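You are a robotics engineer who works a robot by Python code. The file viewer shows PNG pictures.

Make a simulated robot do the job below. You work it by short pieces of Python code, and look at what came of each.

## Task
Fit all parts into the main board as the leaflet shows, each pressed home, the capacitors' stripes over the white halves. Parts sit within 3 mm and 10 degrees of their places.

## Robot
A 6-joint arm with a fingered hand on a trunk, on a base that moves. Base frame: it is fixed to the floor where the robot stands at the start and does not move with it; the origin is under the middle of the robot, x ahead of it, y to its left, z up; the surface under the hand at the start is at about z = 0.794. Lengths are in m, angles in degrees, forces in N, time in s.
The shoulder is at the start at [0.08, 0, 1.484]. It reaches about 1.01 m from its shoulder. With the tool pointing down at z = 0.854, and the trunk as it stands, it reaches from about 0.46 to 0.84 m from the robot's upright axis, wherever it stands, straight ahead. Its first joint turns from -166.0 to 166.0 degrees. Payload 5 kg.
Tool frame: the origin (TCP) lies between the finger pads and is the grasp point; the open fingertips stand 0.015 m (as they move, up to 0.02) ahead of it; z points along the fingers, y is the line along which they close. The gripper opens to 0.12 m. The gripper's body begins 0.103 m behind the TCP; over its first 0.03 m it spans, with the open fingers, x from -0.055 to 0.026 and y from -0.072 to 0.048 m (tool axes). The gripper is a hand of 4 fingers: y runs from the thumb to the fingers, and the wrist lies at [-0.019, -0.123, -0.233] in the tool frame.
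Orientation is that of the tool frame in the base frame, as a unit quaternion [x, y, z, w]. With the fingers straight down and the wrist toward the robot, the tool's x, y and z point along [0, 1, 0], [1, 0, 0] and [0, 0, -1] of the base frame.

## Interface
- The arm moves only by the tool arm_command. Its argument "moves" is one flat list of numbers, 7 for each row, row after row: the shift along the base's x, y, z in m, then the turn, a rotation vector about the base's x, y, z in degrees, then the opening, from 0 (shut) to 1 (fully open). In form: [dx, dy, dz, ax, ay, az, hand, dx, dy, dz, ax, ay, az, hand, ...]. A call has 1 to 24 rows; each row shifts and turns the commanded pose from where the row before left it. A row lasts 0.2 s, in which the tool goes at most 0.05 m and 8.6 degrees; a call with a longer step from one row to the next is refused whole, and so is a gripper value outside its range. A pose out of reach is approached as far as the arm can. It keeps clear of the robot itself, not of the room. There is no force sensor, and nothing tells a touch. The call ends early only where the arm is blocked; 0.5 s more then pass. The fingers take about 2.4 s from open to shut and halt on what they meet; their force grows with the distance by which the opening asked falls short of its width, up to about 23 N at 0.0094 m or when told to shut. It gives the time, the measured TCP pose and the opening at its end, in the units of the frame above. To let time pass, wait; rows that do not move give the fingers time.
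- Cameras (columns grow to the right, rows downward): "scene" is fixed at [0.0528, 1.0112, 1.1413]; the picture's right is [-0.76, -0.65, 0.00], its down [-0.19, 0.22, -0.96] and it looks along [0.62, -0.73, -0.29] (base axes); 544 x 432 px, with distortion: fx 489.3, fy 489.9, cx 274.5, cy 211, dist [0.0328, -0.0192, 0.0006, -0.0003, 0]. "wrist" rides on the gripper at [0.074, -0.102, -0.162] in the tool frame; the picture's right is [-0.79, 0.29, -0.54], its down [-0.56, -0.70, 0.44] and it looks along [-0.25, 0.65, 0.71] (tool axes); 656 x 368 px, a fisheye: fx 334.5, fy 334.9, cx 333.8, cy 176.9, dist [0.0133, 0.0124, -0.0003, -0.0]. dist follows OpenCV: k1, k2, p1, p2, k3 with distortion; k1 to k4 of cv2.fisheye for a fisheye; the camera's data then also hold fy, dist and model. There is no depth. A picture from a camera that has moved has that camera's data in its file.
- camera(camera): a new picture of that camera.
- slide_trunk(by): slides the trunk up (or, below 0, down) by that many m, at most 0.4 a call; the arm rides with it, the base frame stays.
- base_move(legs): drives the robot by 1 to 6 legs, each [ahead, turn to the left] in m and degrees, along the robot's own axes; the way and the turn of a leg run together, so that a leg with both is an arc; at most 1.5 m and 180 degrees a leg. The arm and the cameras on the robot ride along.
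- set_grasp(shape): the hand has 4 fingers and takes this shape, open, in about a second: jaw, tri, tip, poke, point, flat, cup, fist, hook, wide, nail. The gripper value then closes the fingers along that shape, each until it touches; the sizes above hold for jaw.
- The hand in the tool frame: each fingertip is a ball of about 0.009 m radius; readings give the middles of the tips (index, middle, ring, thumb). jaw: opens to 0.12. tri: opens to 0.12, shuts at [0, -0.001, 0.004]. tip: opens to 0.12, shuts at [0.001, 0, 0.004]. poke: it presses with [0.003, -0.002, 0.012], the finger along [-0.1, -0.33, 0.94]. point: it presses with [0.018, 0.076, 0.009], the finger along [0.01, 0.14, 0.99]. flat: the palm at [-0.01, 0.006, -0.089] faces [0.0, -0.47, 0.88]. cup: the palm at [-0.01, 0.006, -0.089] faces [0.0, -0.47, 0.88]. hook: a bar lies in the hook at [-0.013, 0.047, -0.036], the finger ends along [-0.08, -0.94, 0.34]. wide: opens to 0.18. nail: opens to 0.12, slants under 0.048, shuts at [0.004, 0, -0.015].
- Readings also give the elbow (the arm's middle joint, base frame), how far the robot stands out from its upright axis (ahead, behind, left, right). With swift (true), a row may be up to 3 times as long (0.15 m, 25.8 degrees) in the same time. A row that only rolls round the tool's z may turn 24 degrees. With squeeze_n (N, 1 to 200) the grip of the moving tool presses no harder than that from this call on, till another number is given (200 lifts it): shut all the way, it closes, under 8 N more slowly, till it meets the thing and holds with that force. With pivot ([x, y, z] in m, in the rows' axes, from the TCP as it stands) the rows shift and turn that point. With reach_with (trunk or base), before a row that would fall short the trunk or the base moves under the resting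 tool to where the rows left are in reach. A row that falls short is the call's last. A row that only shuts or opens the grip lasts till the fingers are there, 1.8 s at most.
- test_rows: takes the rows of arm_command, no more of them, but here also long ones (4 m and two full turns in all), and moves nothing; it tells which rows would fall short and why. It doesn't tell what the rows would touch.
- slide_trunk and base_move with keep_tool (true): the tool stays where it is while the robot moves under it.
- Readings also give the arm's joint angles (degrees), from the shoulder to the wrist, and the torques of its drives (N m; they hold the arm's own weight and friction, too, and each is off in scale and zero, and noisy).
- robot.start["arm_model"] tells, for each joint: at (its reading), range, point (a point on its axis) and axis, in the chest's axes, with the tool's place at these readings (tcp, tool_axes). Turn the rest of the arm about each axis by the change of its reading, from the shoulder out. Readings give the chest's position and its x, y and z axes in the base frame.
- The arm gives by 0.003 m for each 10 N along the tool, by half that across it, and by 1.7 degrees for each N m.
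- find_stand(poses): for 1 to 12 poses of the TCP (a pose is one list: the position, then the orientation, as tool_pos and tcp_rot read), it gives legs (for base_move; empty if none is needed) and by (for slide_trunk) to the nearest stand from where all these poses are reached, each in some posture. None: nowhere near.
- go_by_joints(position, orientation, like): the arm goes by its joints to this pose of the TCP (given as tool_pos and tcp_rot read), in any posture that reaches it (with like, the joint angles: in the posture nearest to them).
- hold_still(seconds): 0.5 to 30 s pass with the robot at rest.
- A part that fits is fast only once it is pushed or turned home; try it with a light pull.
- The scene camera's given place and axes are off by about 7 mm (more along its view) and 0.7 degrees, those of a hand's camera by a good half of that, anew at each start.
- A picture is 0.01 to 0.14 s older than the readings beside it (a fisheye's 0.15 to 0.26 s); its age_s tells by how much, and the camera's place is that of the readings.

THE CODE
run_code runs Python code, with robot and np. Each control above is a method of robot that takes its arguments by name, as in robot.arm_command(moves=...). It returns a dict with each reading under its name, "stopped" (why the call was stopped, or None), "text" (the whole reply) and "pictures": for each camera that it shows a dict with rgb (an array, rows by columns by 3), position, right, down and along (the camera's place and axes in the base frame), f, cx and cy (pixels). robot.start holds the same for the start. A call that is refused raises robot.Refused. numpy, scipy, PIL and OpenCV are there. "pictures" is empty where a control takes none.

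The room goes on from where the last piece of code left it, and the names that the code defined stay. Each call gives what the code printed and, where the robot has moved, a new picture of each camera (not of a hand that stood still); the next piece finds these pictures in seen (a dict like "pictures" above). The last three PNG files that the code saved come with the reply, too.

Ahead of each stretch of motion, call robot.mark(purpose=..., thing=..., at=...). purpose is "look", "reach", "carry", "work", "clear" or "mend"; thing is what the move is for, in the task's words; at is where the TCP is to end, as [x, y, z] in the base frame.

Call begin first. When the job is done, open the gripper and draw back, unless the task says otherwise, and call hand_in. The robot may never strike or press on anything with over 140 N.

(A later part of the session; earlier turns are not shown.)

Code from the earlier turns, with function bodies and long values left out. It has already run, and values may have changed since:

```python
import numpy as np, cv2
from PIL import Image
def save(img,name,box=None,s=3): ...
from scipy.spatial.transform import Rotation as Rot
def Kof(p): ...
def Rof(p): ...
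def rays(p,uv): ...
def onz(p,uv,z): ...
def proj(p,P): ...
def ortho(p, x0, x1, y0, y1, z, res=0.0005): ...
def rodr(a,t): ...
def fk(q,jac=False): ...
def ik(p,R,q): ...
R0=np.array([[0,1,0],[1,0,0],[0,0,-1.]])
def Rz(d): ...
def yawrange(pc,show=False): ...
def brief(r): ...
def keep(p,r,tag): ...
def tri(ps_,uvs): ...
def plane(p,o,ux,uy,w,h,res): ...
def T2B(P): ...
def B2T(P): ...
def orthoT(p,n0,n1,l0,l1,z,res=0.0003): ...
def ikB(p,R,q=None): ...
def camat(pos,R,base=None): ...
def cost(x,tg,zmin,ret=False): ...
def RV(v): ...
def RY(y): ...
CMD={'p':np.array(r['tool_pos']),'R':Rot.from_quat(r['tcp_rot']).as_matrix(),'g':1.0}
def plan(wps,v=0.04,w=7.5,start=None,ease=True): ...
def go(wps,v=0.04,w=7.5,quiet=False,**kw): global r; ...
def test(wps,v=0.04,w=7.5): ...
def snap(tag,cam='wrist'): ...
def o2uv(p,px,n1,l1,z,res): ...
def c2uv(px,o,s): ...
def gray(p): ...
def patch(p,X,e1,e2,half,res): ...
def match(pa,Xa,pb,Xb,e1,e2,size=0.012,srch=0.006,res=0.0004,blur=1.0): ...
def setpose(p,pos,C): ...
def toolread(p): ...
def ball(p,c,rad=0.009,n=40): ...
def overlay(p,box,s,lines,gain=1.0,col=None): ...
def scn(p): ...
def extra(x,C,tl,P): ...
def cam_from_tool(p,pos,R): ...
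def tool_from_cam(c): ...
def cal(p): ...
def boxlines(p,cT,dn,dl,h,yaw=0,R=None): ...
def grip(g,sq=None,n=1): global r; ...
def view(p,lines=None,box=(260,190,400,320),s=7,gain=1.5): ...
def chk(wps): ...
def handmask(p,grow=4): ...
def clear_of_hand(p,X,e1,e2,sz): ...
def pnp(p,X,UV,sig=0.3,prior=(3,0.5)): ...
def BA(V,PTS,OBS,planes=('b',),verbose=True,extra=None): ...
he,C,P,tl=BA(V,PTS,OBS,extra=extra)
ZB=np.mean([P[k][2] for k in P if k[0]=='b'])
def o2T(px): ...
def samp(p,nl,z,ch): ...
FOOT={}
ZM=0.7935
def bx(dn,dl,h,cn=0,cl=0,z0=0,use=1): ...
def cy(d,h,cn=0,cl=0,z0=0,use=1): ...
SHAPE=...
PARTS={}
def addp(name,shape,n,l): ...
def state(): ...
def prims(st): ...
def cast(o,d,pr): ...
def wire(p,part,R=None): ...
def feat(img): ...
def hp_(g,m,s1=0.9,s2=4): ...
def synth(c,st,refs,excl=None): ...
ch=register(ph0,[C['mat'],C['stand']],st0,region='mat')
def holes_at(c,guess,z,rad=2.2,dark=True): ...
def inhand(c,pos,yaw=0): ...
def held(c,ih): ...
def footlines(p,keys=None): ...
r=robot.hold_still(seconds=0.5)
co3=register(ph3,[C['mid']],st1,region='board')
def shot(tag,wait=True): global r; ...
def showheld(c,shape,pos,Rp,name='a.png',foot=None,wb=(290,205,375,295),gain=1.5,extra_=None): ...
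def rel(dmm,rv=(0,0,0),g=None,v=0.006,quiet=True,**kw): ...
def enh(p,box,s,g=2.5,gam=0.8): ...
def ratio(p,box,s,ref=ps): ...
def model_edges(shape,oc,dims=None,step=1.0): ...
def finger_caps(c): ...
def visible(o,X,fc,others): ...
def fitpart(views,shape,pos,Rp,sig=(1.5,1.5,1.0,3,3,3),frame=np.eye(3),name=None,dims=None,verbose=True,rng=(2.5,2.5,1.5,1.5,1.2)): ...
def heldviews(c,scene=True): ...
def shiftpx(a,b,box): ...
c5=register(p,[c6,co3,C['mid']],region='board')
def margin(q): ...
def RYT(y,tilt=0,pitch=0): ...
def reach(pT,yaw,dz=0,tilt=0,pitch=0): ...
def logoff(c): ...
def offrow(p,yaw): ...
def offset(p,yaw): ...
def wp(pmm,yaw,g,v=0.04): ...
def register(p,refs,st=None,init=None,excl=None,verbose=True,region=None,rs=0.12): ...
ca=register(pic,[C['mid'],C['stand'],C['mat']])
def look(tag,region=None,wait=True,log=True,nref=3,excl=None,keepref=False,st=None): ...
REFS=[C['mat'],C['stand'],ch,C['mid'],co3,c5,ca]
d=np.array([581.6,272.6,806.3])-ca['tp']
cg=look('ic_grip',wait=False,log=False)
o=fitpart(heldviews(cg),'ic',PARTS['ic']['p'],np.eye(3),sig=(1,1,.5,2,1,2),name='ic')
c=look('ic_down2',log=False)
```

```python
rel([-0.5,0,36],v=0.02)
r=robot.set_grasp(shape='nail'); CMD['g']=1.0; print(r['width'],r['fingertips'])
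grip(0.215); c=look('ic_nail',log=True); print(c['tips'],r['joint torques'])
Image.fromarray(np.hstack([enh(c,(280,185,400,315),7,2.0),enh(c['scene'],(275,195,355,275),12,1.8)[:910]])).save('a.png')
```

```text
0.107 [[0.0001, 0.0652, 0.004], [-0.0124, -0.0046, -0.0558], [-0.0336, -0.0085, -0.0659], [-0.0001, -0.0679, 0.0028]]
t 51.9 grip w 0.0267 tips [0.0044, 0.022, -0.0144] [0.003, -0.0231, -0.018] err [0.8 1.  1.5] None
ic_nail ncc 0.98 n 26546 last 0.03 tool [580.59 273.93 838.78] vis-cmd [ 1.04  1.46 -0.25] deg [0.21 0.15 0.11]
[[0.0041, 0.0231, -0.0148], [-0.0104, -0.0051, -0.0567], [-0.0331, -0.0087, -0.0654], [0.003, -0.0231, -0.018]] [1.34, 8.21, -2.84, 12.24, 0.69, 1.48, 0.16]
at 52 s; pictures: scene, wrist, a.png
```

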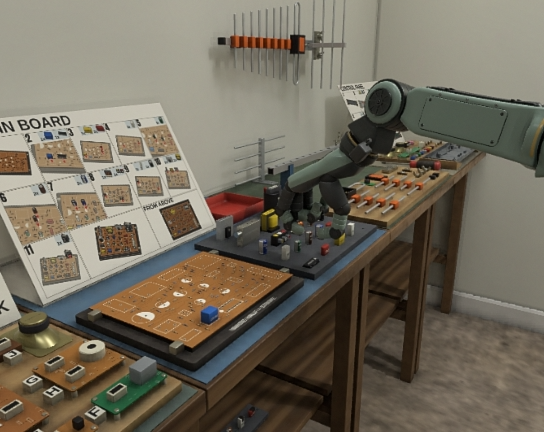

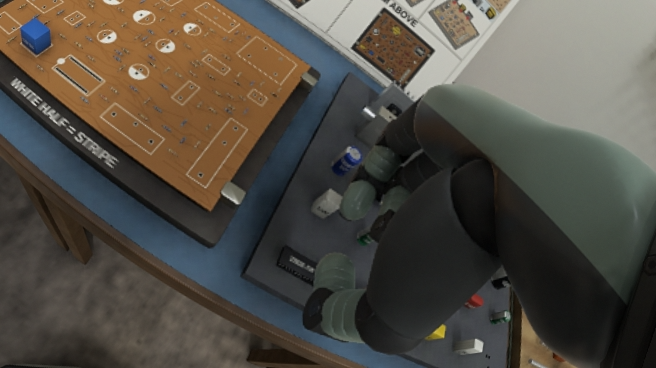

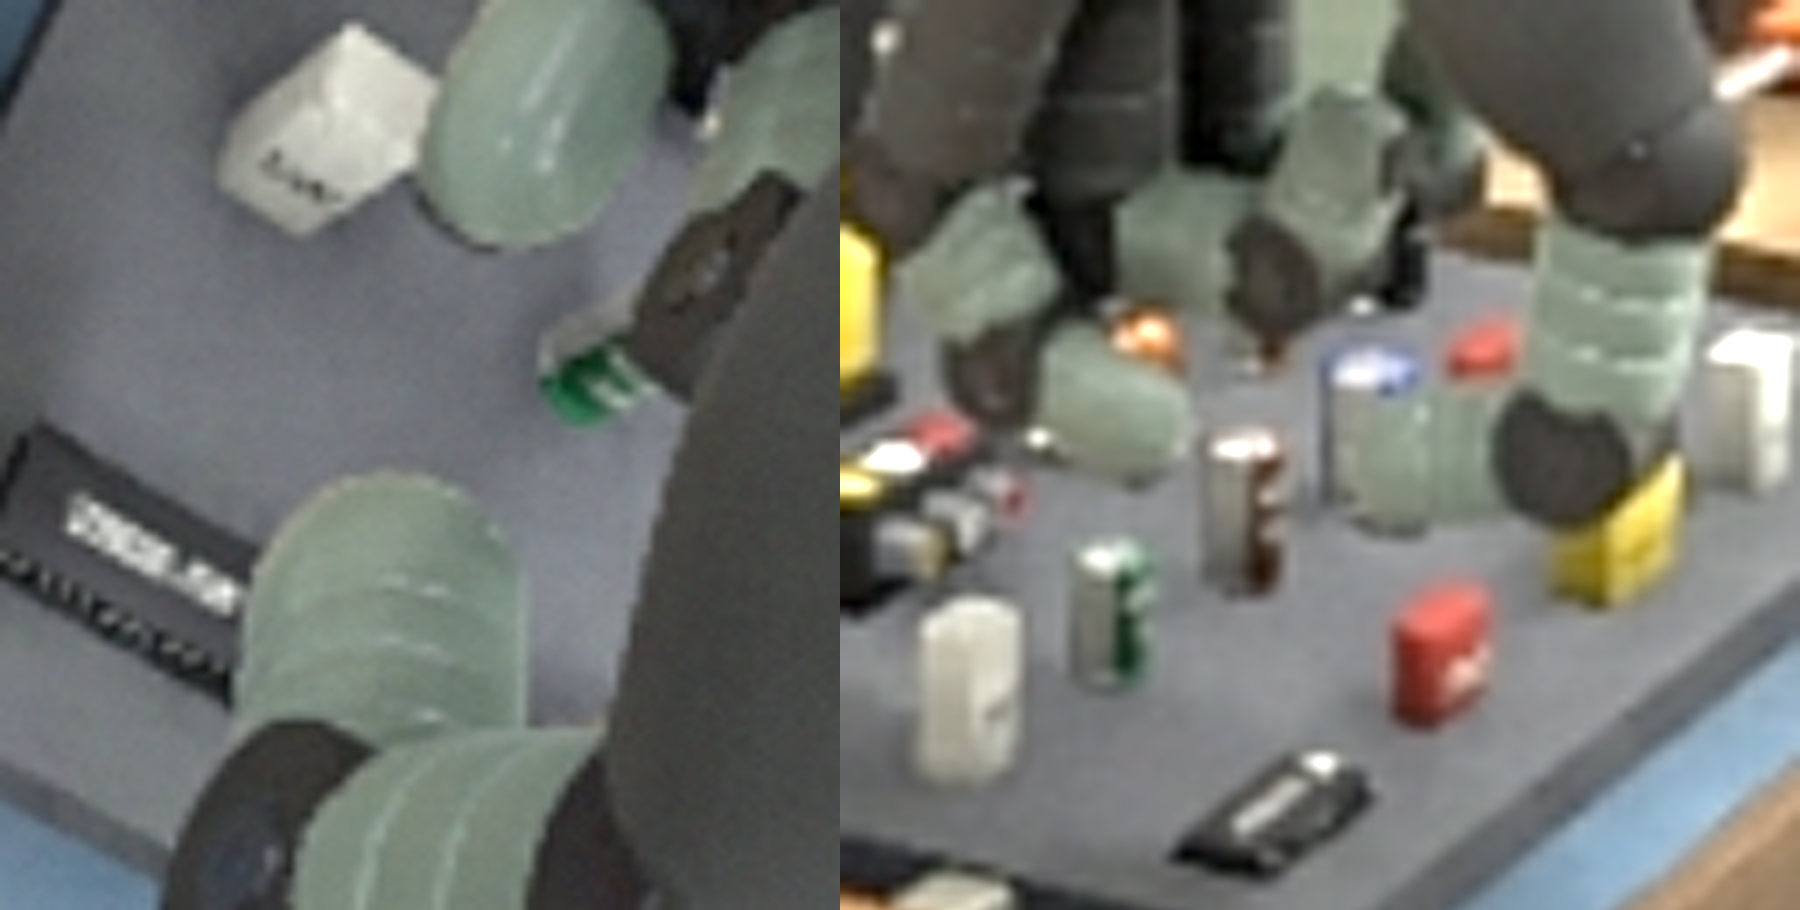

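```python
cn_=c; s_=scn(c['scene'])
def toolpts(c,P_): return T2B((c['tp']+np.array(P_,float)@c['tR'].T)/1000)
def tri_tool(c,uw,us):
    X,e=tri([c,scn(c['scene'])],[uw,us]); return (c['tR'].T@(B2T(X)*1000-c['tp'])).round(1),e
Image.fromarray(np.hstack([enh(c,(290,110,430,360),4,2.5),enh(c['scene'],(265,165,365,265),10,2.2)])).save('a.png')
cand=[(4,23,-14.8,9),(6,41,-24,9),(9,54,-48,10),(3,-23,-18,10),(3,-44,-22,11),(2,-47,-55,12)]
Lw=[ball(c,toolpts(c,[q[:3]])[0],q[3]/1000) for q in cand]; Ls=[ball(s_,toolpts(c,[q[:3]])[0],q[3]/1000) for q in cand]
Image.fromarray(np.hstack([overlay(c,(290,110,430,360),4,Lw,2.2),overlay(s_,(265,165,365,265),10,Ls,2)])).save('a.png')
```

```text
at 52 s; pictures: a.png
```

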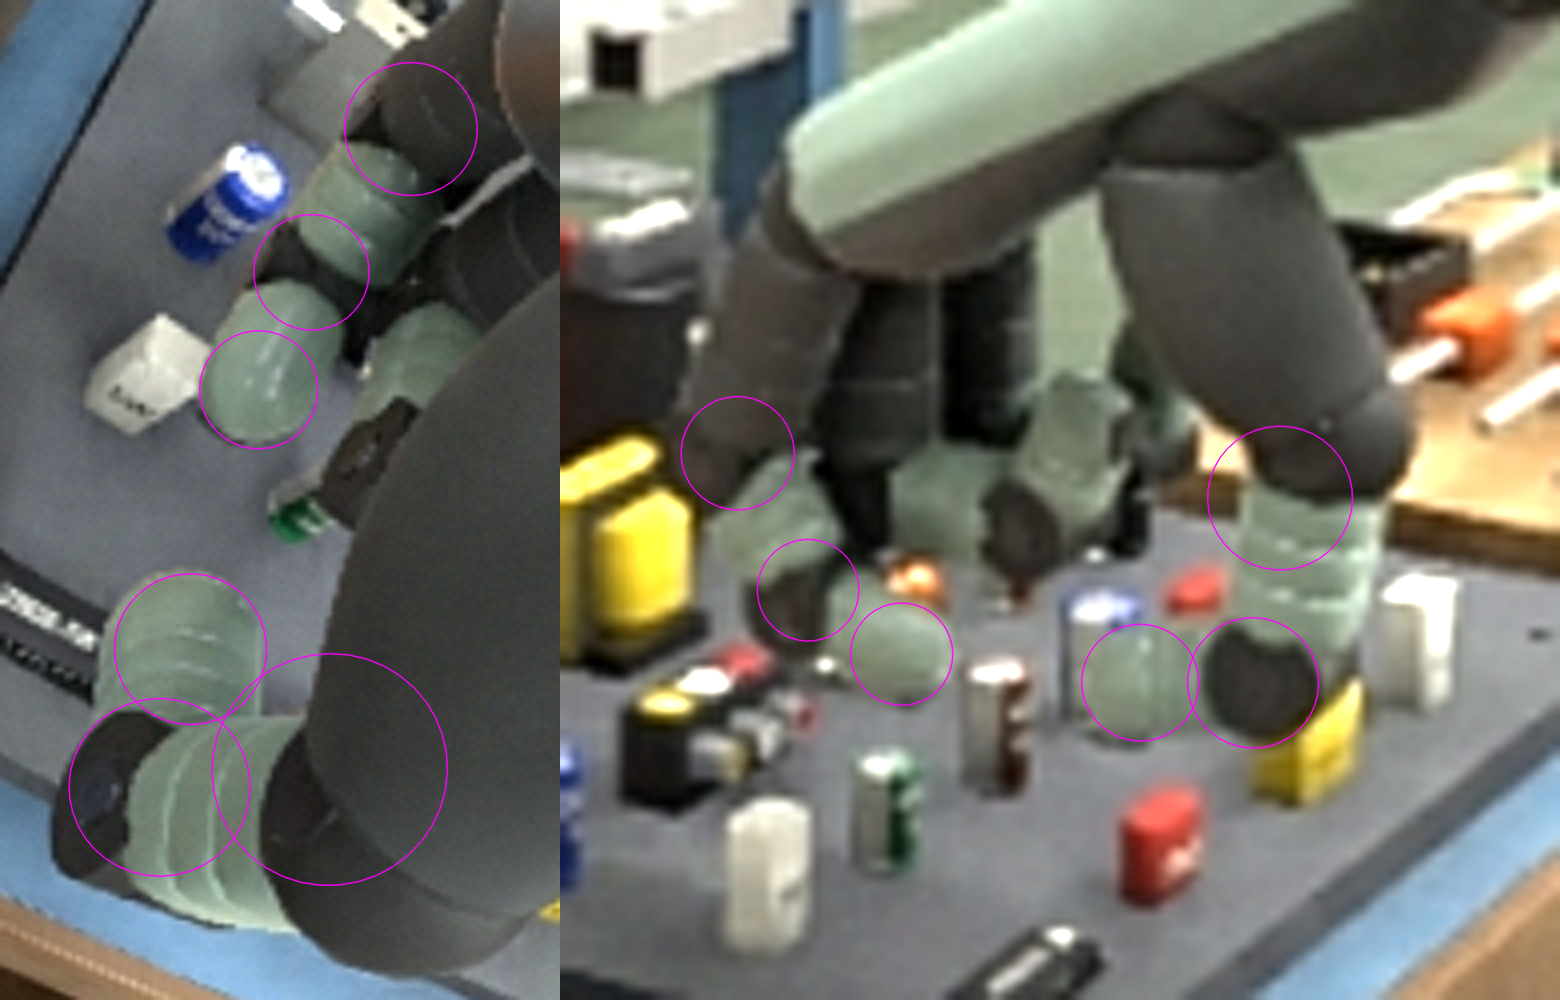

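```python
robot.mark(purpose='reach',thing='chip',at=[float(x) for x in T2B((0.579,0.262,0.787))])
PARTS['white1']['p'][:2]=[630.2,278.9]
d=np.array([579.1,261.9,799])-c['tp']; p0_=B2T(CMD['p'])
go([(p0_+np.r_[d[:2],-18]/1000,RY(-8),0.165,0.015),(p0_+d/1000,RY(-8),0.165,0.012)])
c=look('ic_nail2',log=False); print(c['tips'],r['joint torques'])
Image.fromarray(np.hstack([enh(c,(280,150,420,315),6,2.4),enh(c['scene'],(270,205,360,285),12,1.9)[:990]][:1]+[np.pad(enh(c['scene'],(270,205,360,285),12,1.9),((0,30),(0,0),(0,0)))])).save('a.png')
```

```text
t 53.7 T [0.5785 0.2612 0.8011] err mm [0.5 0.8 1.8] deg [0.25 0.04 0.04] w 0.019 tau [1.26, 7.79, -3.14, 13.12, 0.5, 1.54, 0.24]
ic_nail2 ncc 0.96 n 27101 last 0.02 tool [578.36 261.22 799.5 ] vis-cmd [0.3  0.79 0.24] deg [0.2  0.04 0.03]
[[0.0034, 0.0198, -0.0146], [-0.0108, -0.0037, -0.0554], [-0.0331, -0.0087, -0.0654], [0.0041, -0.0208, -0.0159]] [1.27, 8.41, -2.93, 12.44, 0.56, 1.47, 0.19]
at 54 s; pictures: scene, wrist, a.png
```

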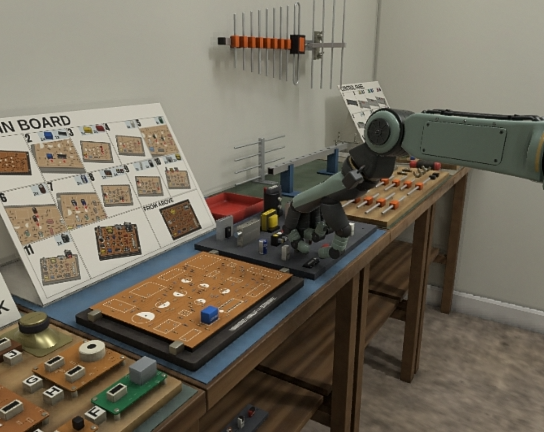

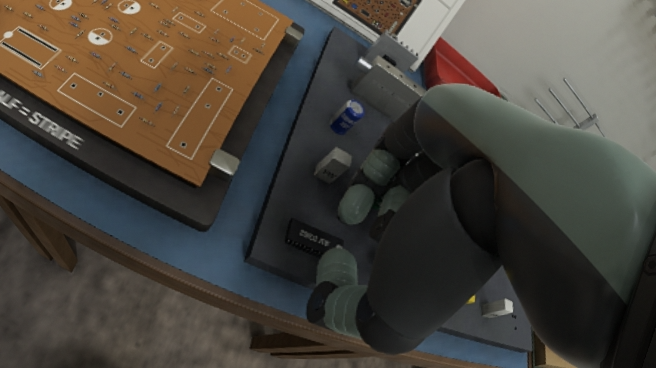

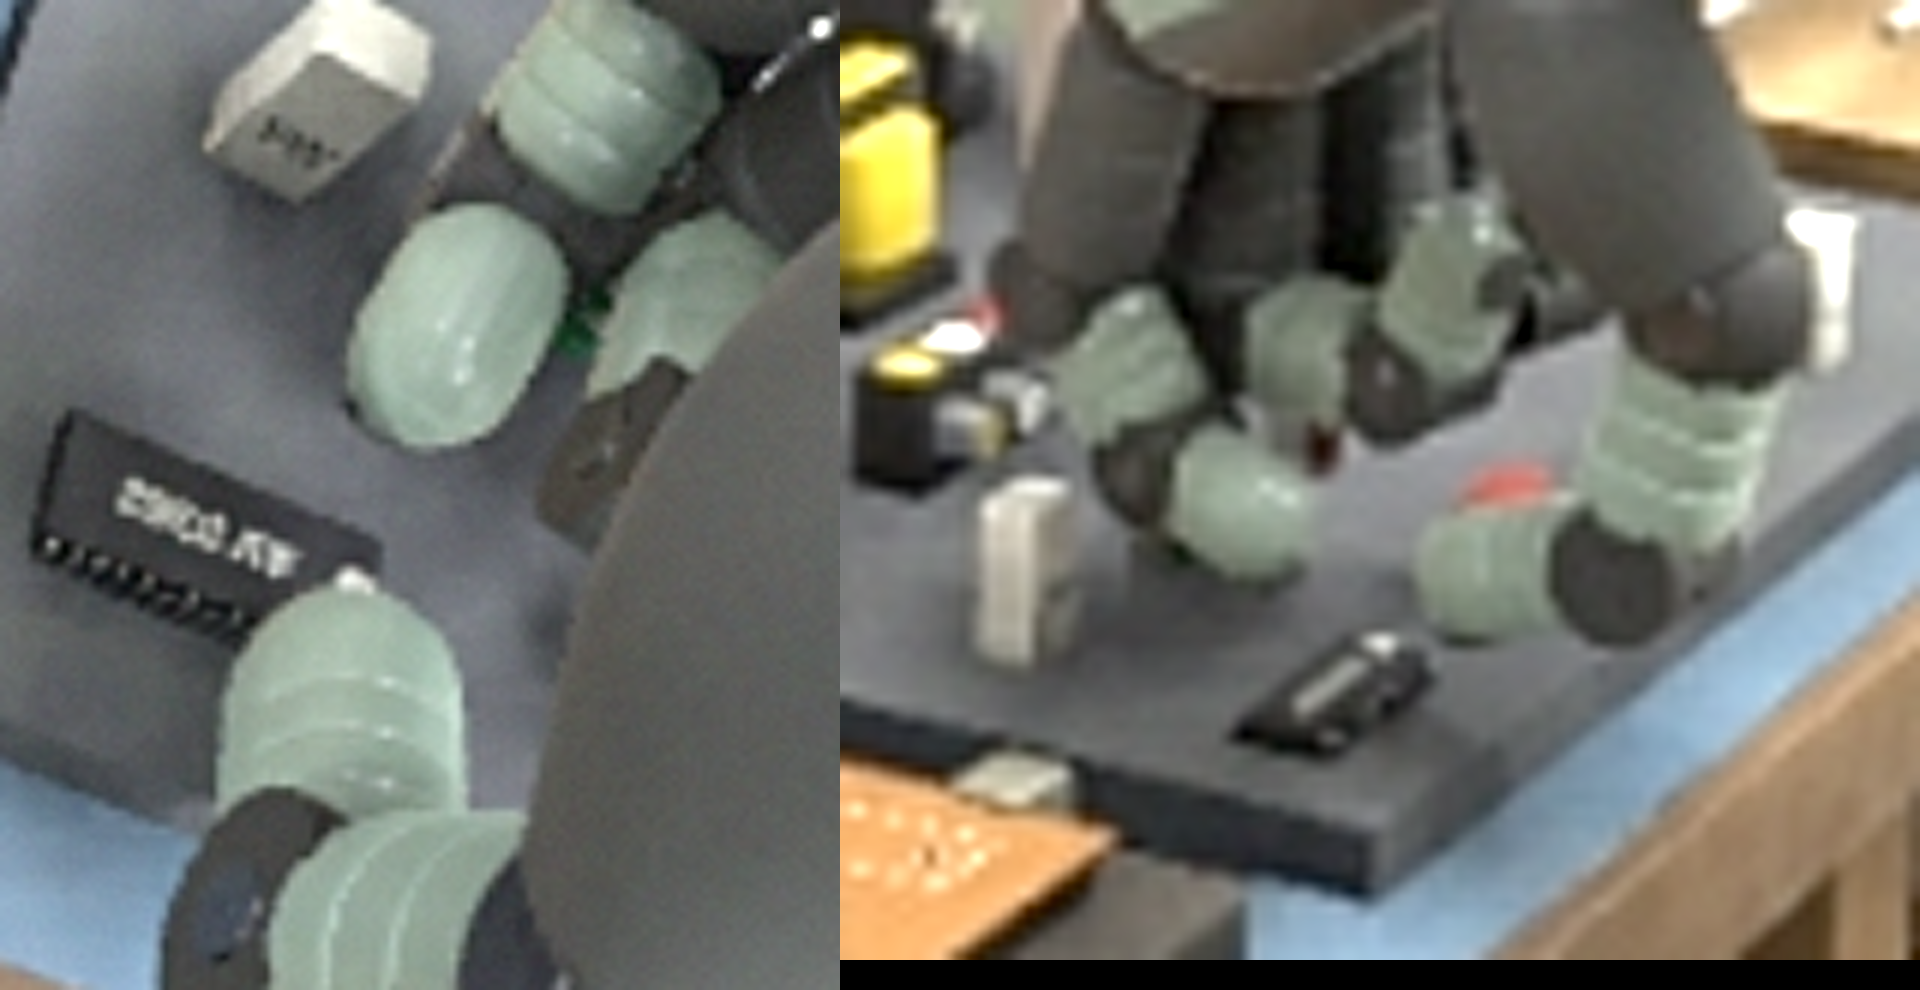

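```python
p0_=B2T(CMD['p'])
go([(p0_+np.array([1.1,0.5,-5])/1000,RY(-8),0.165,0.006),(p0_+np.array([1.1,0.5,-13.0])/1000,RY(-8),0.165,0.004)])
grip(0.0,6); cg=look('ic_grip2',log=False); print(cg['tips'],r['joint torques'])
Image.fromarray(np.hstack([enh(cg,(280,150,420,315),6,2.4),np.pad(enh(cg['scene'],(270,205,360,285),12,1.9),((0,30),(0,0),(0,0)))])).save('a.png')
```

```text
t 55.1 T [0.5804 0.262  0.7859] err mm [ 1.2  1.1 -0.4] deg [0.25 0.04 0.12] w 0.0191 tau [1.57, 9.38, -2.83, 12.15, 0.58, 1.46, 0.2]
t 56.4 grip w 0.0076 tips [0.0048, 0.0133, -0.0144] [0.003, -0.0151, -0.0163] err [ 1.4  1.1 -0.1] None
ic_grip2 ncc 0.96 n 26599 last 0.01 tool [579.98 262.17 786.05] vis-cmd [ 0.82  1.23 -0.21] deg [0.2  0.03 0.05]
[[0.0048, 0.0133, -0.0144], [-0.0106, -0.0041, -0.067], [-0.0326, -0.0073, -0.0749], [0.003, -0.0151, -0.0163]] [1.18, 6.94, -2.85, 11.5, 0.36, 1.23, 0.19]
at 57 s; pictures: scene, wrist, a.png
```

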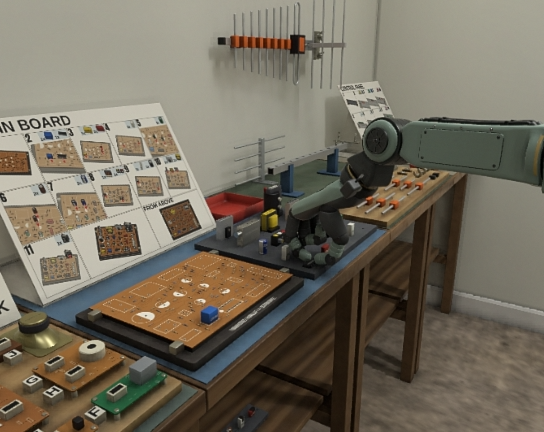

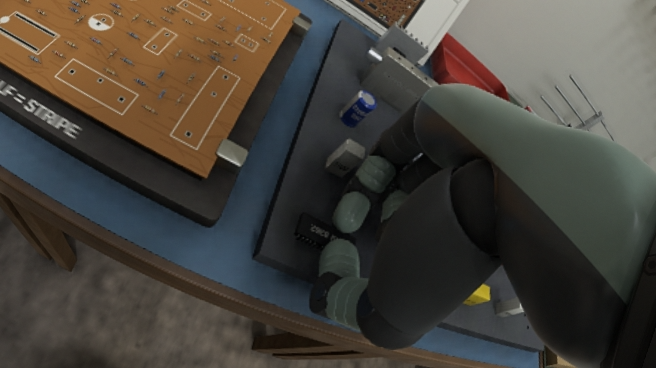

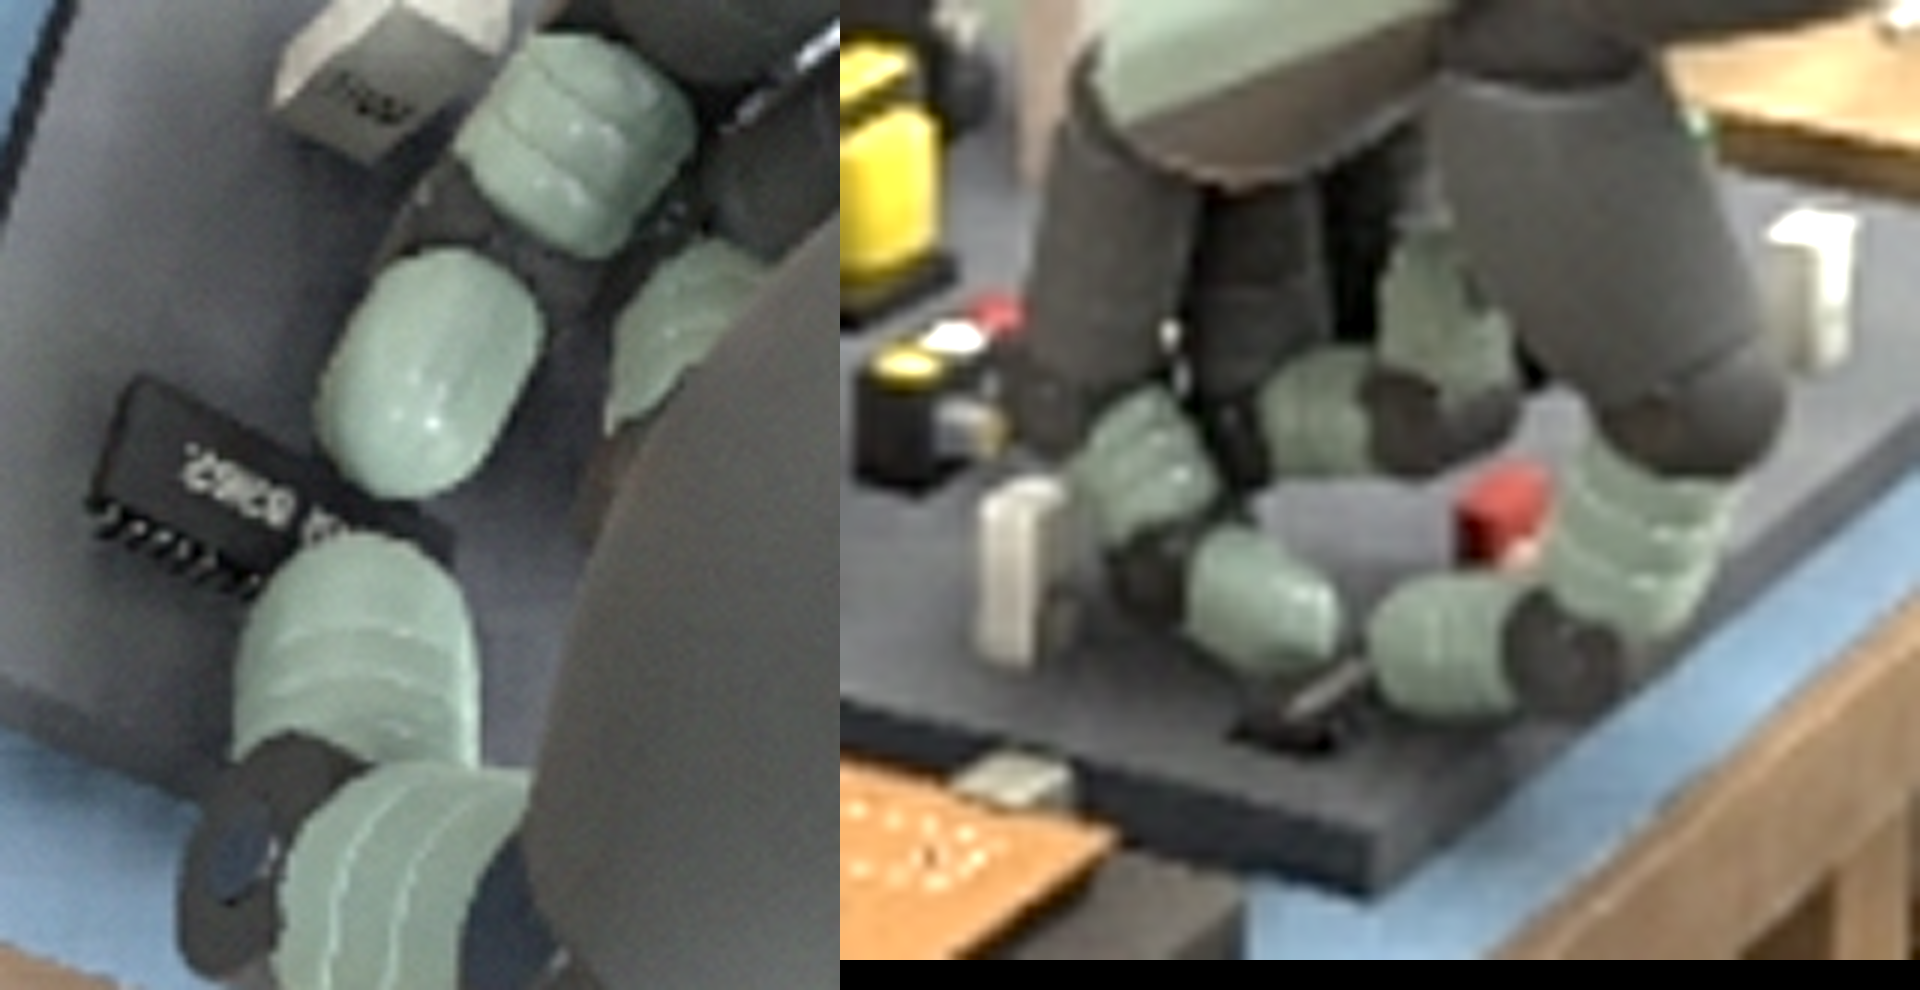

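```python
robot.mark(purpose='carry',thing='chip',at=[float(x) for x in T2B((0.600,0.498,0.80))])
PARTS['ic']['on']='hand'; icmat=PARTS['ic']['p'].copy()
p0_=B2T(CMD['p'])
go([(p0_+np.array([0,0,8])/1000,RY(-8),0,0.004),(p0_+np.array([0,0,24])/1000,RY(-8),0,0.008)])
ex=np.zeros((368,656),bool); ex[195:280,280:375]=True
cl=look('ic_lift',log=False,excl=ex); print(cl['tips'],r['joint torques'])
Image.fromarray(np.hstack([enh(cl,(255,175,395,315),7,2.4),np.pad(enh(cl['scene'],(285,220,345,285),15,1.9),((0,5),(0,0),(0,0)))])).save('a.png')
```

```text
t 58.2 T [0.5809 0.2597 0.8107] err mm [ 1.8 -1.2  0.4] deg [0.09 0.07 0.04] w 0.0072 tau [1.39, 8.6, -2.76, 12.65, 0.61, 1.32, 0.1]
ic_lift ncc 0.97 n 26986 last 0.01 tool [580.25 261.61 809.31] vis-cmd [ 1.09  0.67 -0.94] deg [0.22 0.05 0.03]
[[0.0048, 0.0133, -0.0144], [-0.0113, -0.0023, -0.0686], [-0.0331, -0.0049, -0.0768], [0.003, -0.0151, -0.0163]] [1.41, 8.87, -3.08, 12.77, 0.49, 1.47, 0.17]
at 59 s; pictures: scene, wrist, a.png
```

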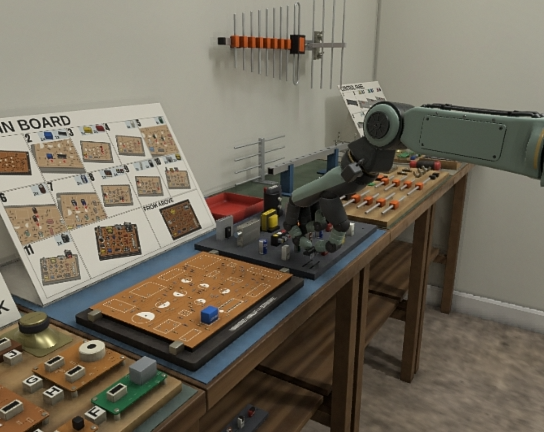

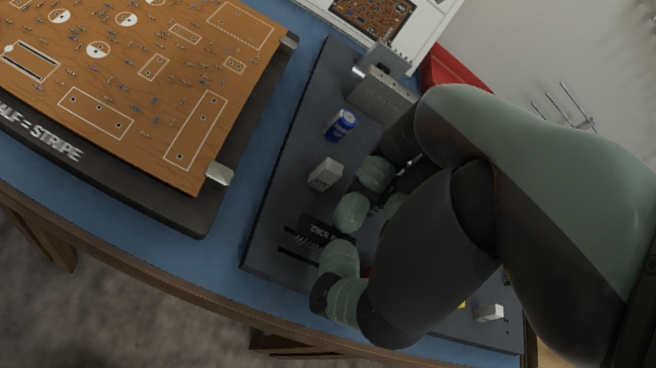

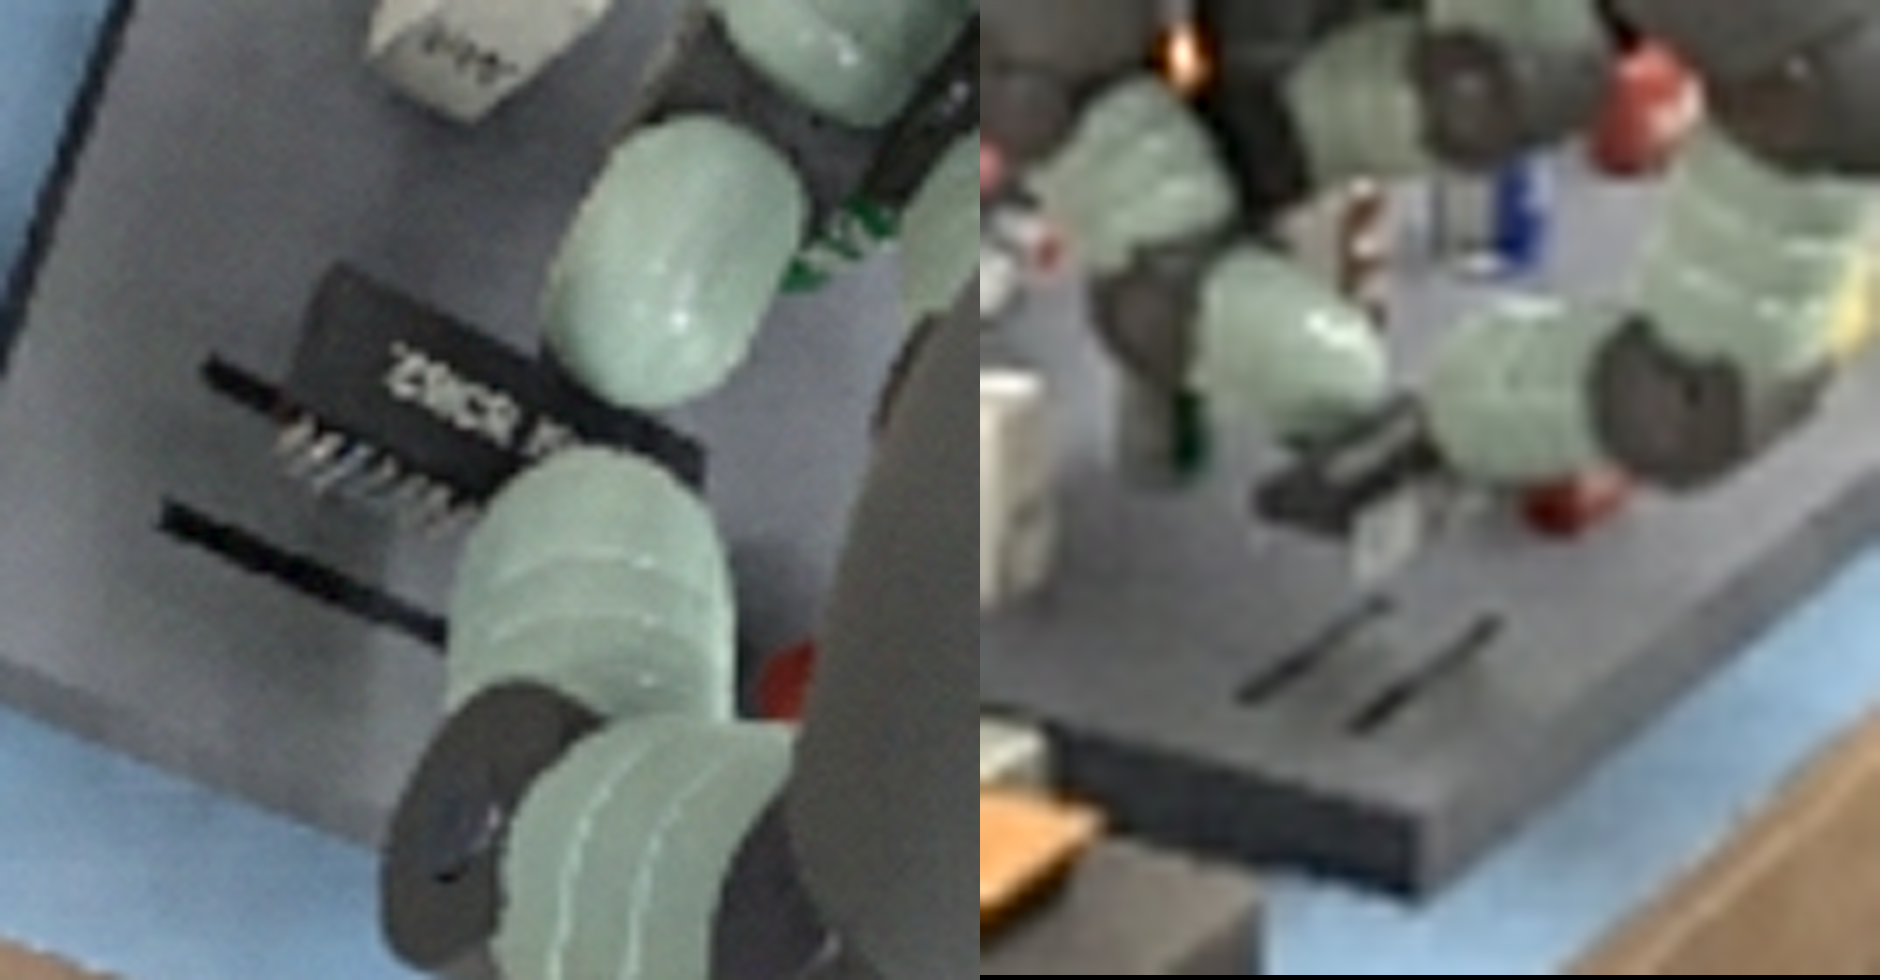

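```python
def finger_caps(c):
    t=np.array(c['tips'])*1000; a=t[0]; b=t[3]; out=[]
    if a[2]<-8: chains=([(a,8.5),(a+[2,18,-9],9),(a+[5,31,-33],10),(np.array([10,35,-100.]),11)],[(b,10.5),(b+[1,-22,-4],12),(b+[0,-26,-40],12.5),(np.array([0,-45,-100.]),19)])
    else: chains=([(a,9.5),(a+[0,11,-20],9.5),(a+[0,19,-45],10),(np.array([3,35,-100.]),11)],[(b,10.5),(b+[0,-10,-20],12),(b+[0,-20,-52],12.5),(np.array([0,-45,-100.]),19)])
    for ch_ in chains:
        for (u,ru),(v,rv) in zip(ch_[:-1],ch_[1:]):
            for s in np.linspace(0,1,7): out.append((c['tp']+c['tR']@(u+(v-u)*s),ru+(rv-ru)*s))
    for k in(1,2):
        for d in([0,0,0],[0,8,14],[0,22,14],[0,34,10]): out.append((c['tp']+c['tR']@(t[k]+d),10))
    return np.array([o[0] for o in out]),np.array([o[1] for o in out])
# the slots give the chip's exact place on the mat
Image.fromarray(np.clip(orthoT(cl,0.565,0.595,0.245,0.30,ZM,0.00005)*2.6,0,255).astype(np.uint8)).save('b.png')
SHAPE['ic']=[bx(13.5,37,4.6,z0=0.8),bx(15.6,34.5,2.5,z0=-4,use=0)]
o=fitpart(heldviews(cg),'ic',icmat,np.eye(3),sig=(1,1,.5,2,1,2),name='ic'); print(o[0].round(2))
ih=(cg['tR'].T@(o[0]-cg['tp']),cg['tR'].T@o[1]); pos,Rp=held(cl,ih)
o=fitpart(heldviews(cl),'ic',pos,Rp,sig=(1,1,1,3,3,3),name='ic'); print(o[0].round(2),np.degrees(Rot.from_matrix(o[1]).as_rotvec()).round(1))
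ih=(cl['tR'].T@(o[0]-cl['tp']),cl['tR'].T@o[1]); print(ih[0].round(2))
showheld(cl,'ic',o[0],o[1],wb=(280,195,370,275),gain=2.4)
def yawof(R): return np.degrees(np.arctan2(R[1,1],R[0,1]))
def toolfor(ih,tgt,pyaw,near):
    Ry=lambda y:Rz(y)@R0
    M=R0@ih[1]; y=pyaw-np.degrees(np.arctan2(M[1,0]-M[0,1],M[0,0]+M[1,1])); y=near+(y-near+180)%360-180
    return np.array(tgt,float)-Ry(y)@ih[0],y
tgt=np.array([*FOOT['ic'][:2],ZB*1000]); tp,ty=toolfor(ih,tgt,180,180); print(tp,ty)
W=[wp((583,290,817),15,0),wp((603,400,817),100,0),wp((606,470,815),155,0),wp(tp+[0,0,12],ty,0,0.02)]
chk(W); test(W)
```

```text
fit [-0.66  1.47 -0.49 -0.41 -0.53 -1.21] +- [0.22 0.15 0.32 0.74 0.84 0.6 ] n [81, 53] cost 14.0
[579.27 274.65 793.01]
fit [-0.03 -0.03 -0.54  1.04 -5.84  0.16] +- [0.23 0.22 0.37 0.77 1.23 0.51] n [72, 74] cost 11.0
[579.79 274.11 815.76] [ 0.7 -6.3 -1.1]
[12.34 -2.19 -6.39]
[599.56965381 500.18114387 796.99432016] 173.12048745897738
ik ok True lo [ -13.   -8.    0.   32.    7. -107. -159.] hi [ 22.  39.   0.  99.  37. -55. -12.]
every row is in reach
fingertips at the last pose, as now bent (base frame): [[0.503, 0.582, 0.823], [0.517, 0.598, 0.878], [0.519, 0.62, 0.886], [0.53, 0.585, 0.826]]
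at 59 s; pictures: scene, wrist, b.png, a.png
```

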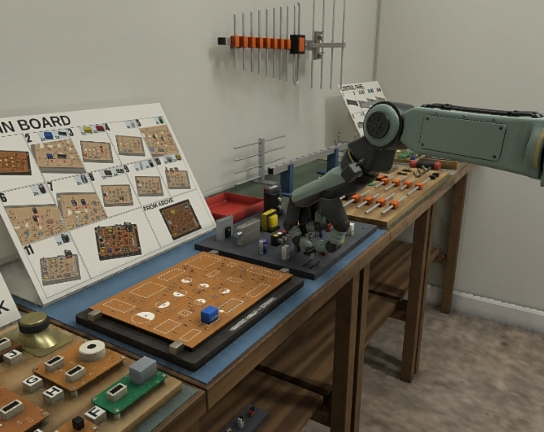

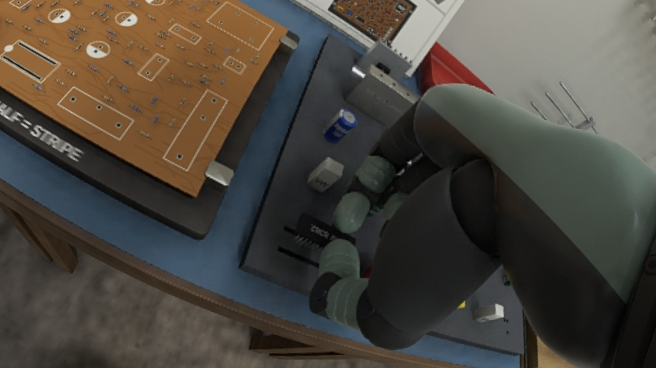

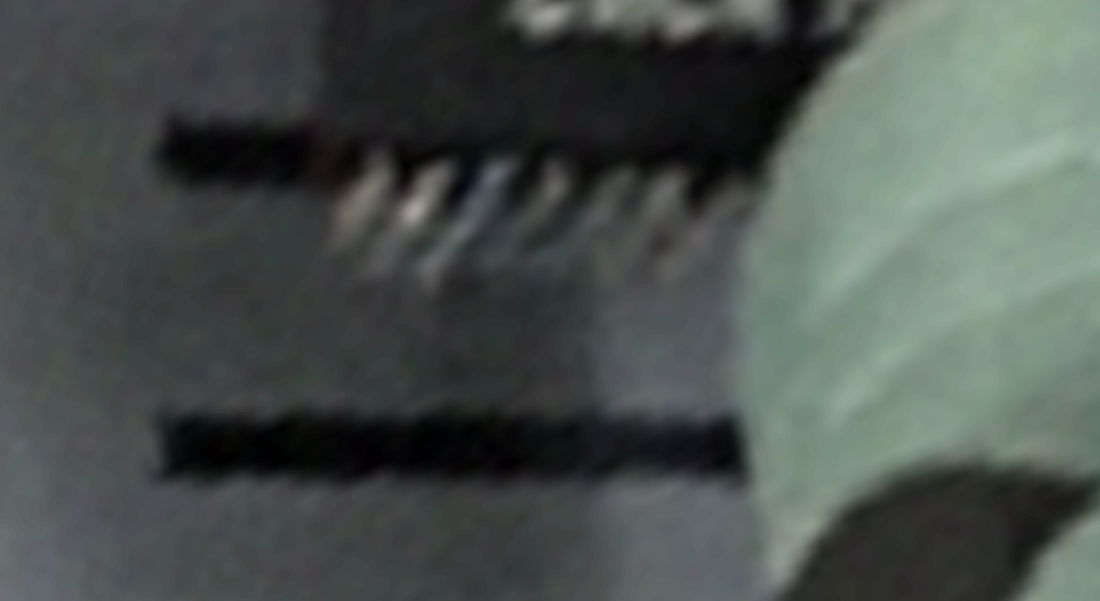

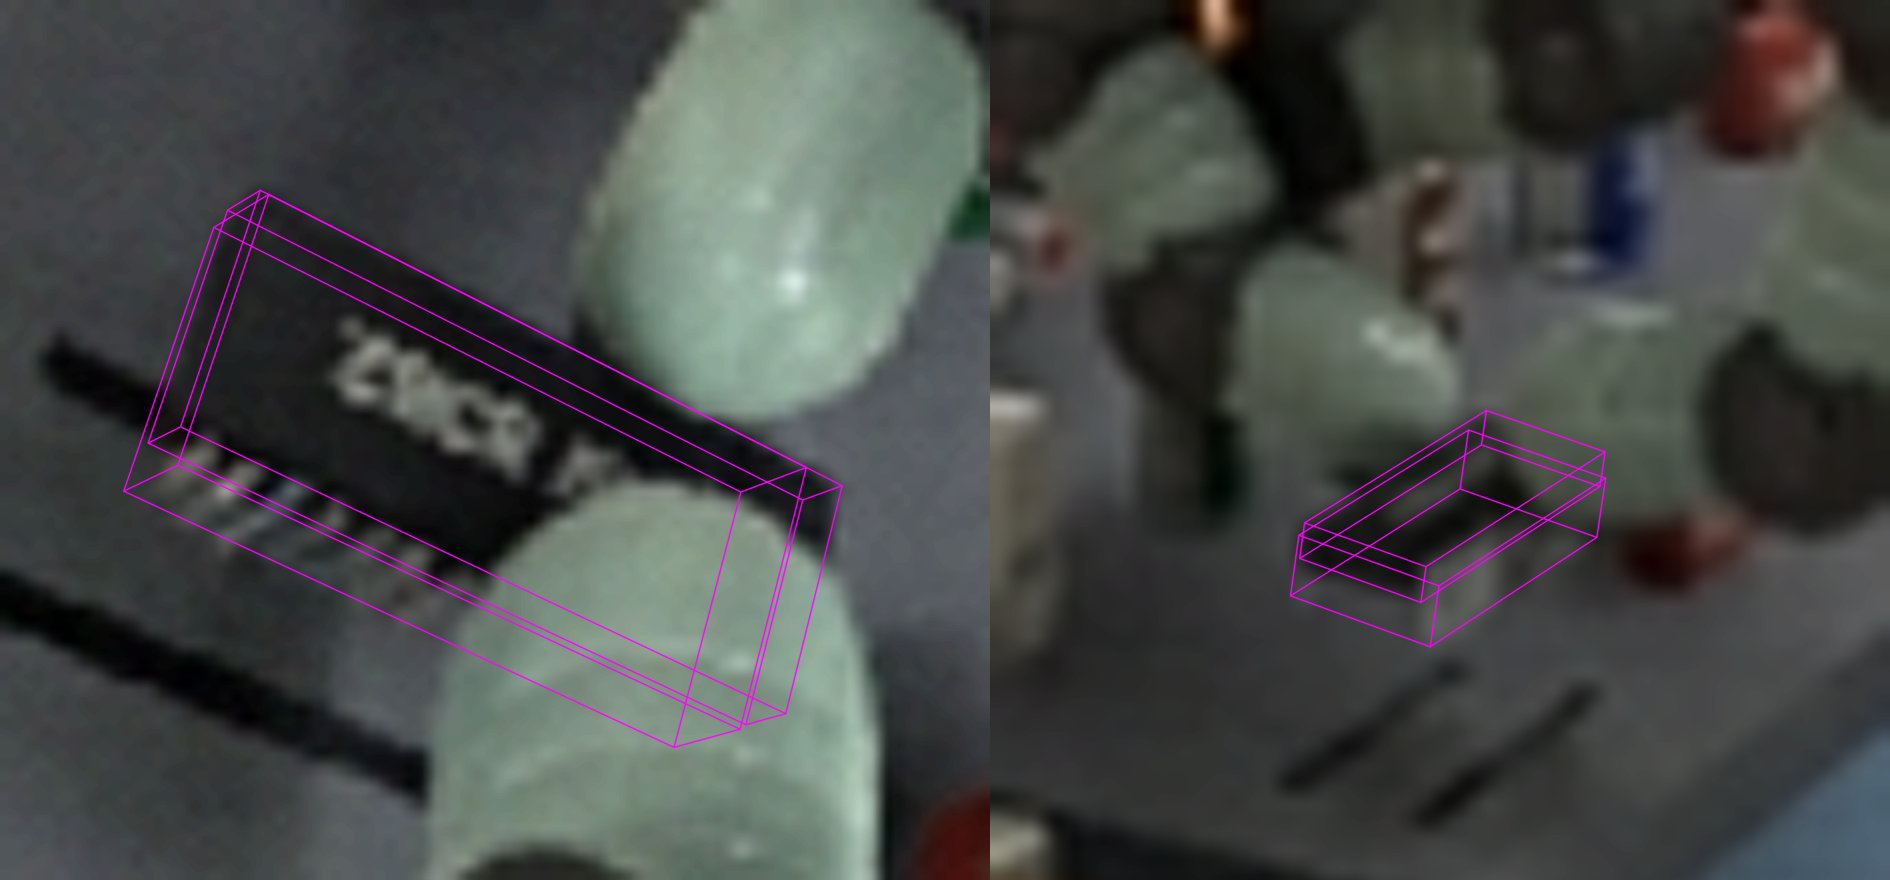

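```python
go(W,w=8.4); c=look('ic_over',excl=ex,keepref=True); print(c['tips'])
pos,Rp=held(c,ih)
o=fitpart(heldviews(c),'ic',pos,Rp,sig=(1,1,1,3,3,3),name='ic'); print((o[0]-tgt).round(2),np.degrees(Rot.from_matrix(o[1]@Rz(180)).as_rotvec()).round(1))
showheld(c,'ic',o[0],o[1],wb=(270,195,370,285),gain=1.8,foot='ic')
```

```text
t 64.0 T [0.6007 0.4977 0.8116] err mm [ 0.8 -0.4  2.4] deg [0.  0.  0.3] w 0.0071 tau [1.34, 21.89, -3.12, 8.53, 0.7, -1.1, 0.23]
ic_over ncc 0.85 n 32455 last 0.02 tool [601.55 502.68 809.46] vis-cmd [1.65 4.62 0.27] deg [0.06 0.07 0.07]
[[0.0048, 0.0133, -0.0144], [-0.0113, -0.0023, -0.0686], [-0.0331, -0.0049, -0.0768], [0.003, -0.0151, -0.0163]]
fit [ 0.   -0.12 -0.39  1.5   1.94 -0.79] +- [0.14 0.13 0.2  0.67 1.12 0.44] n [87, 65] cost 24.6
[ 1.92  2.45 12.07] [ 1.   8.4 -0.6]
at 65 s; pictures: scene, wrist, a.png
```

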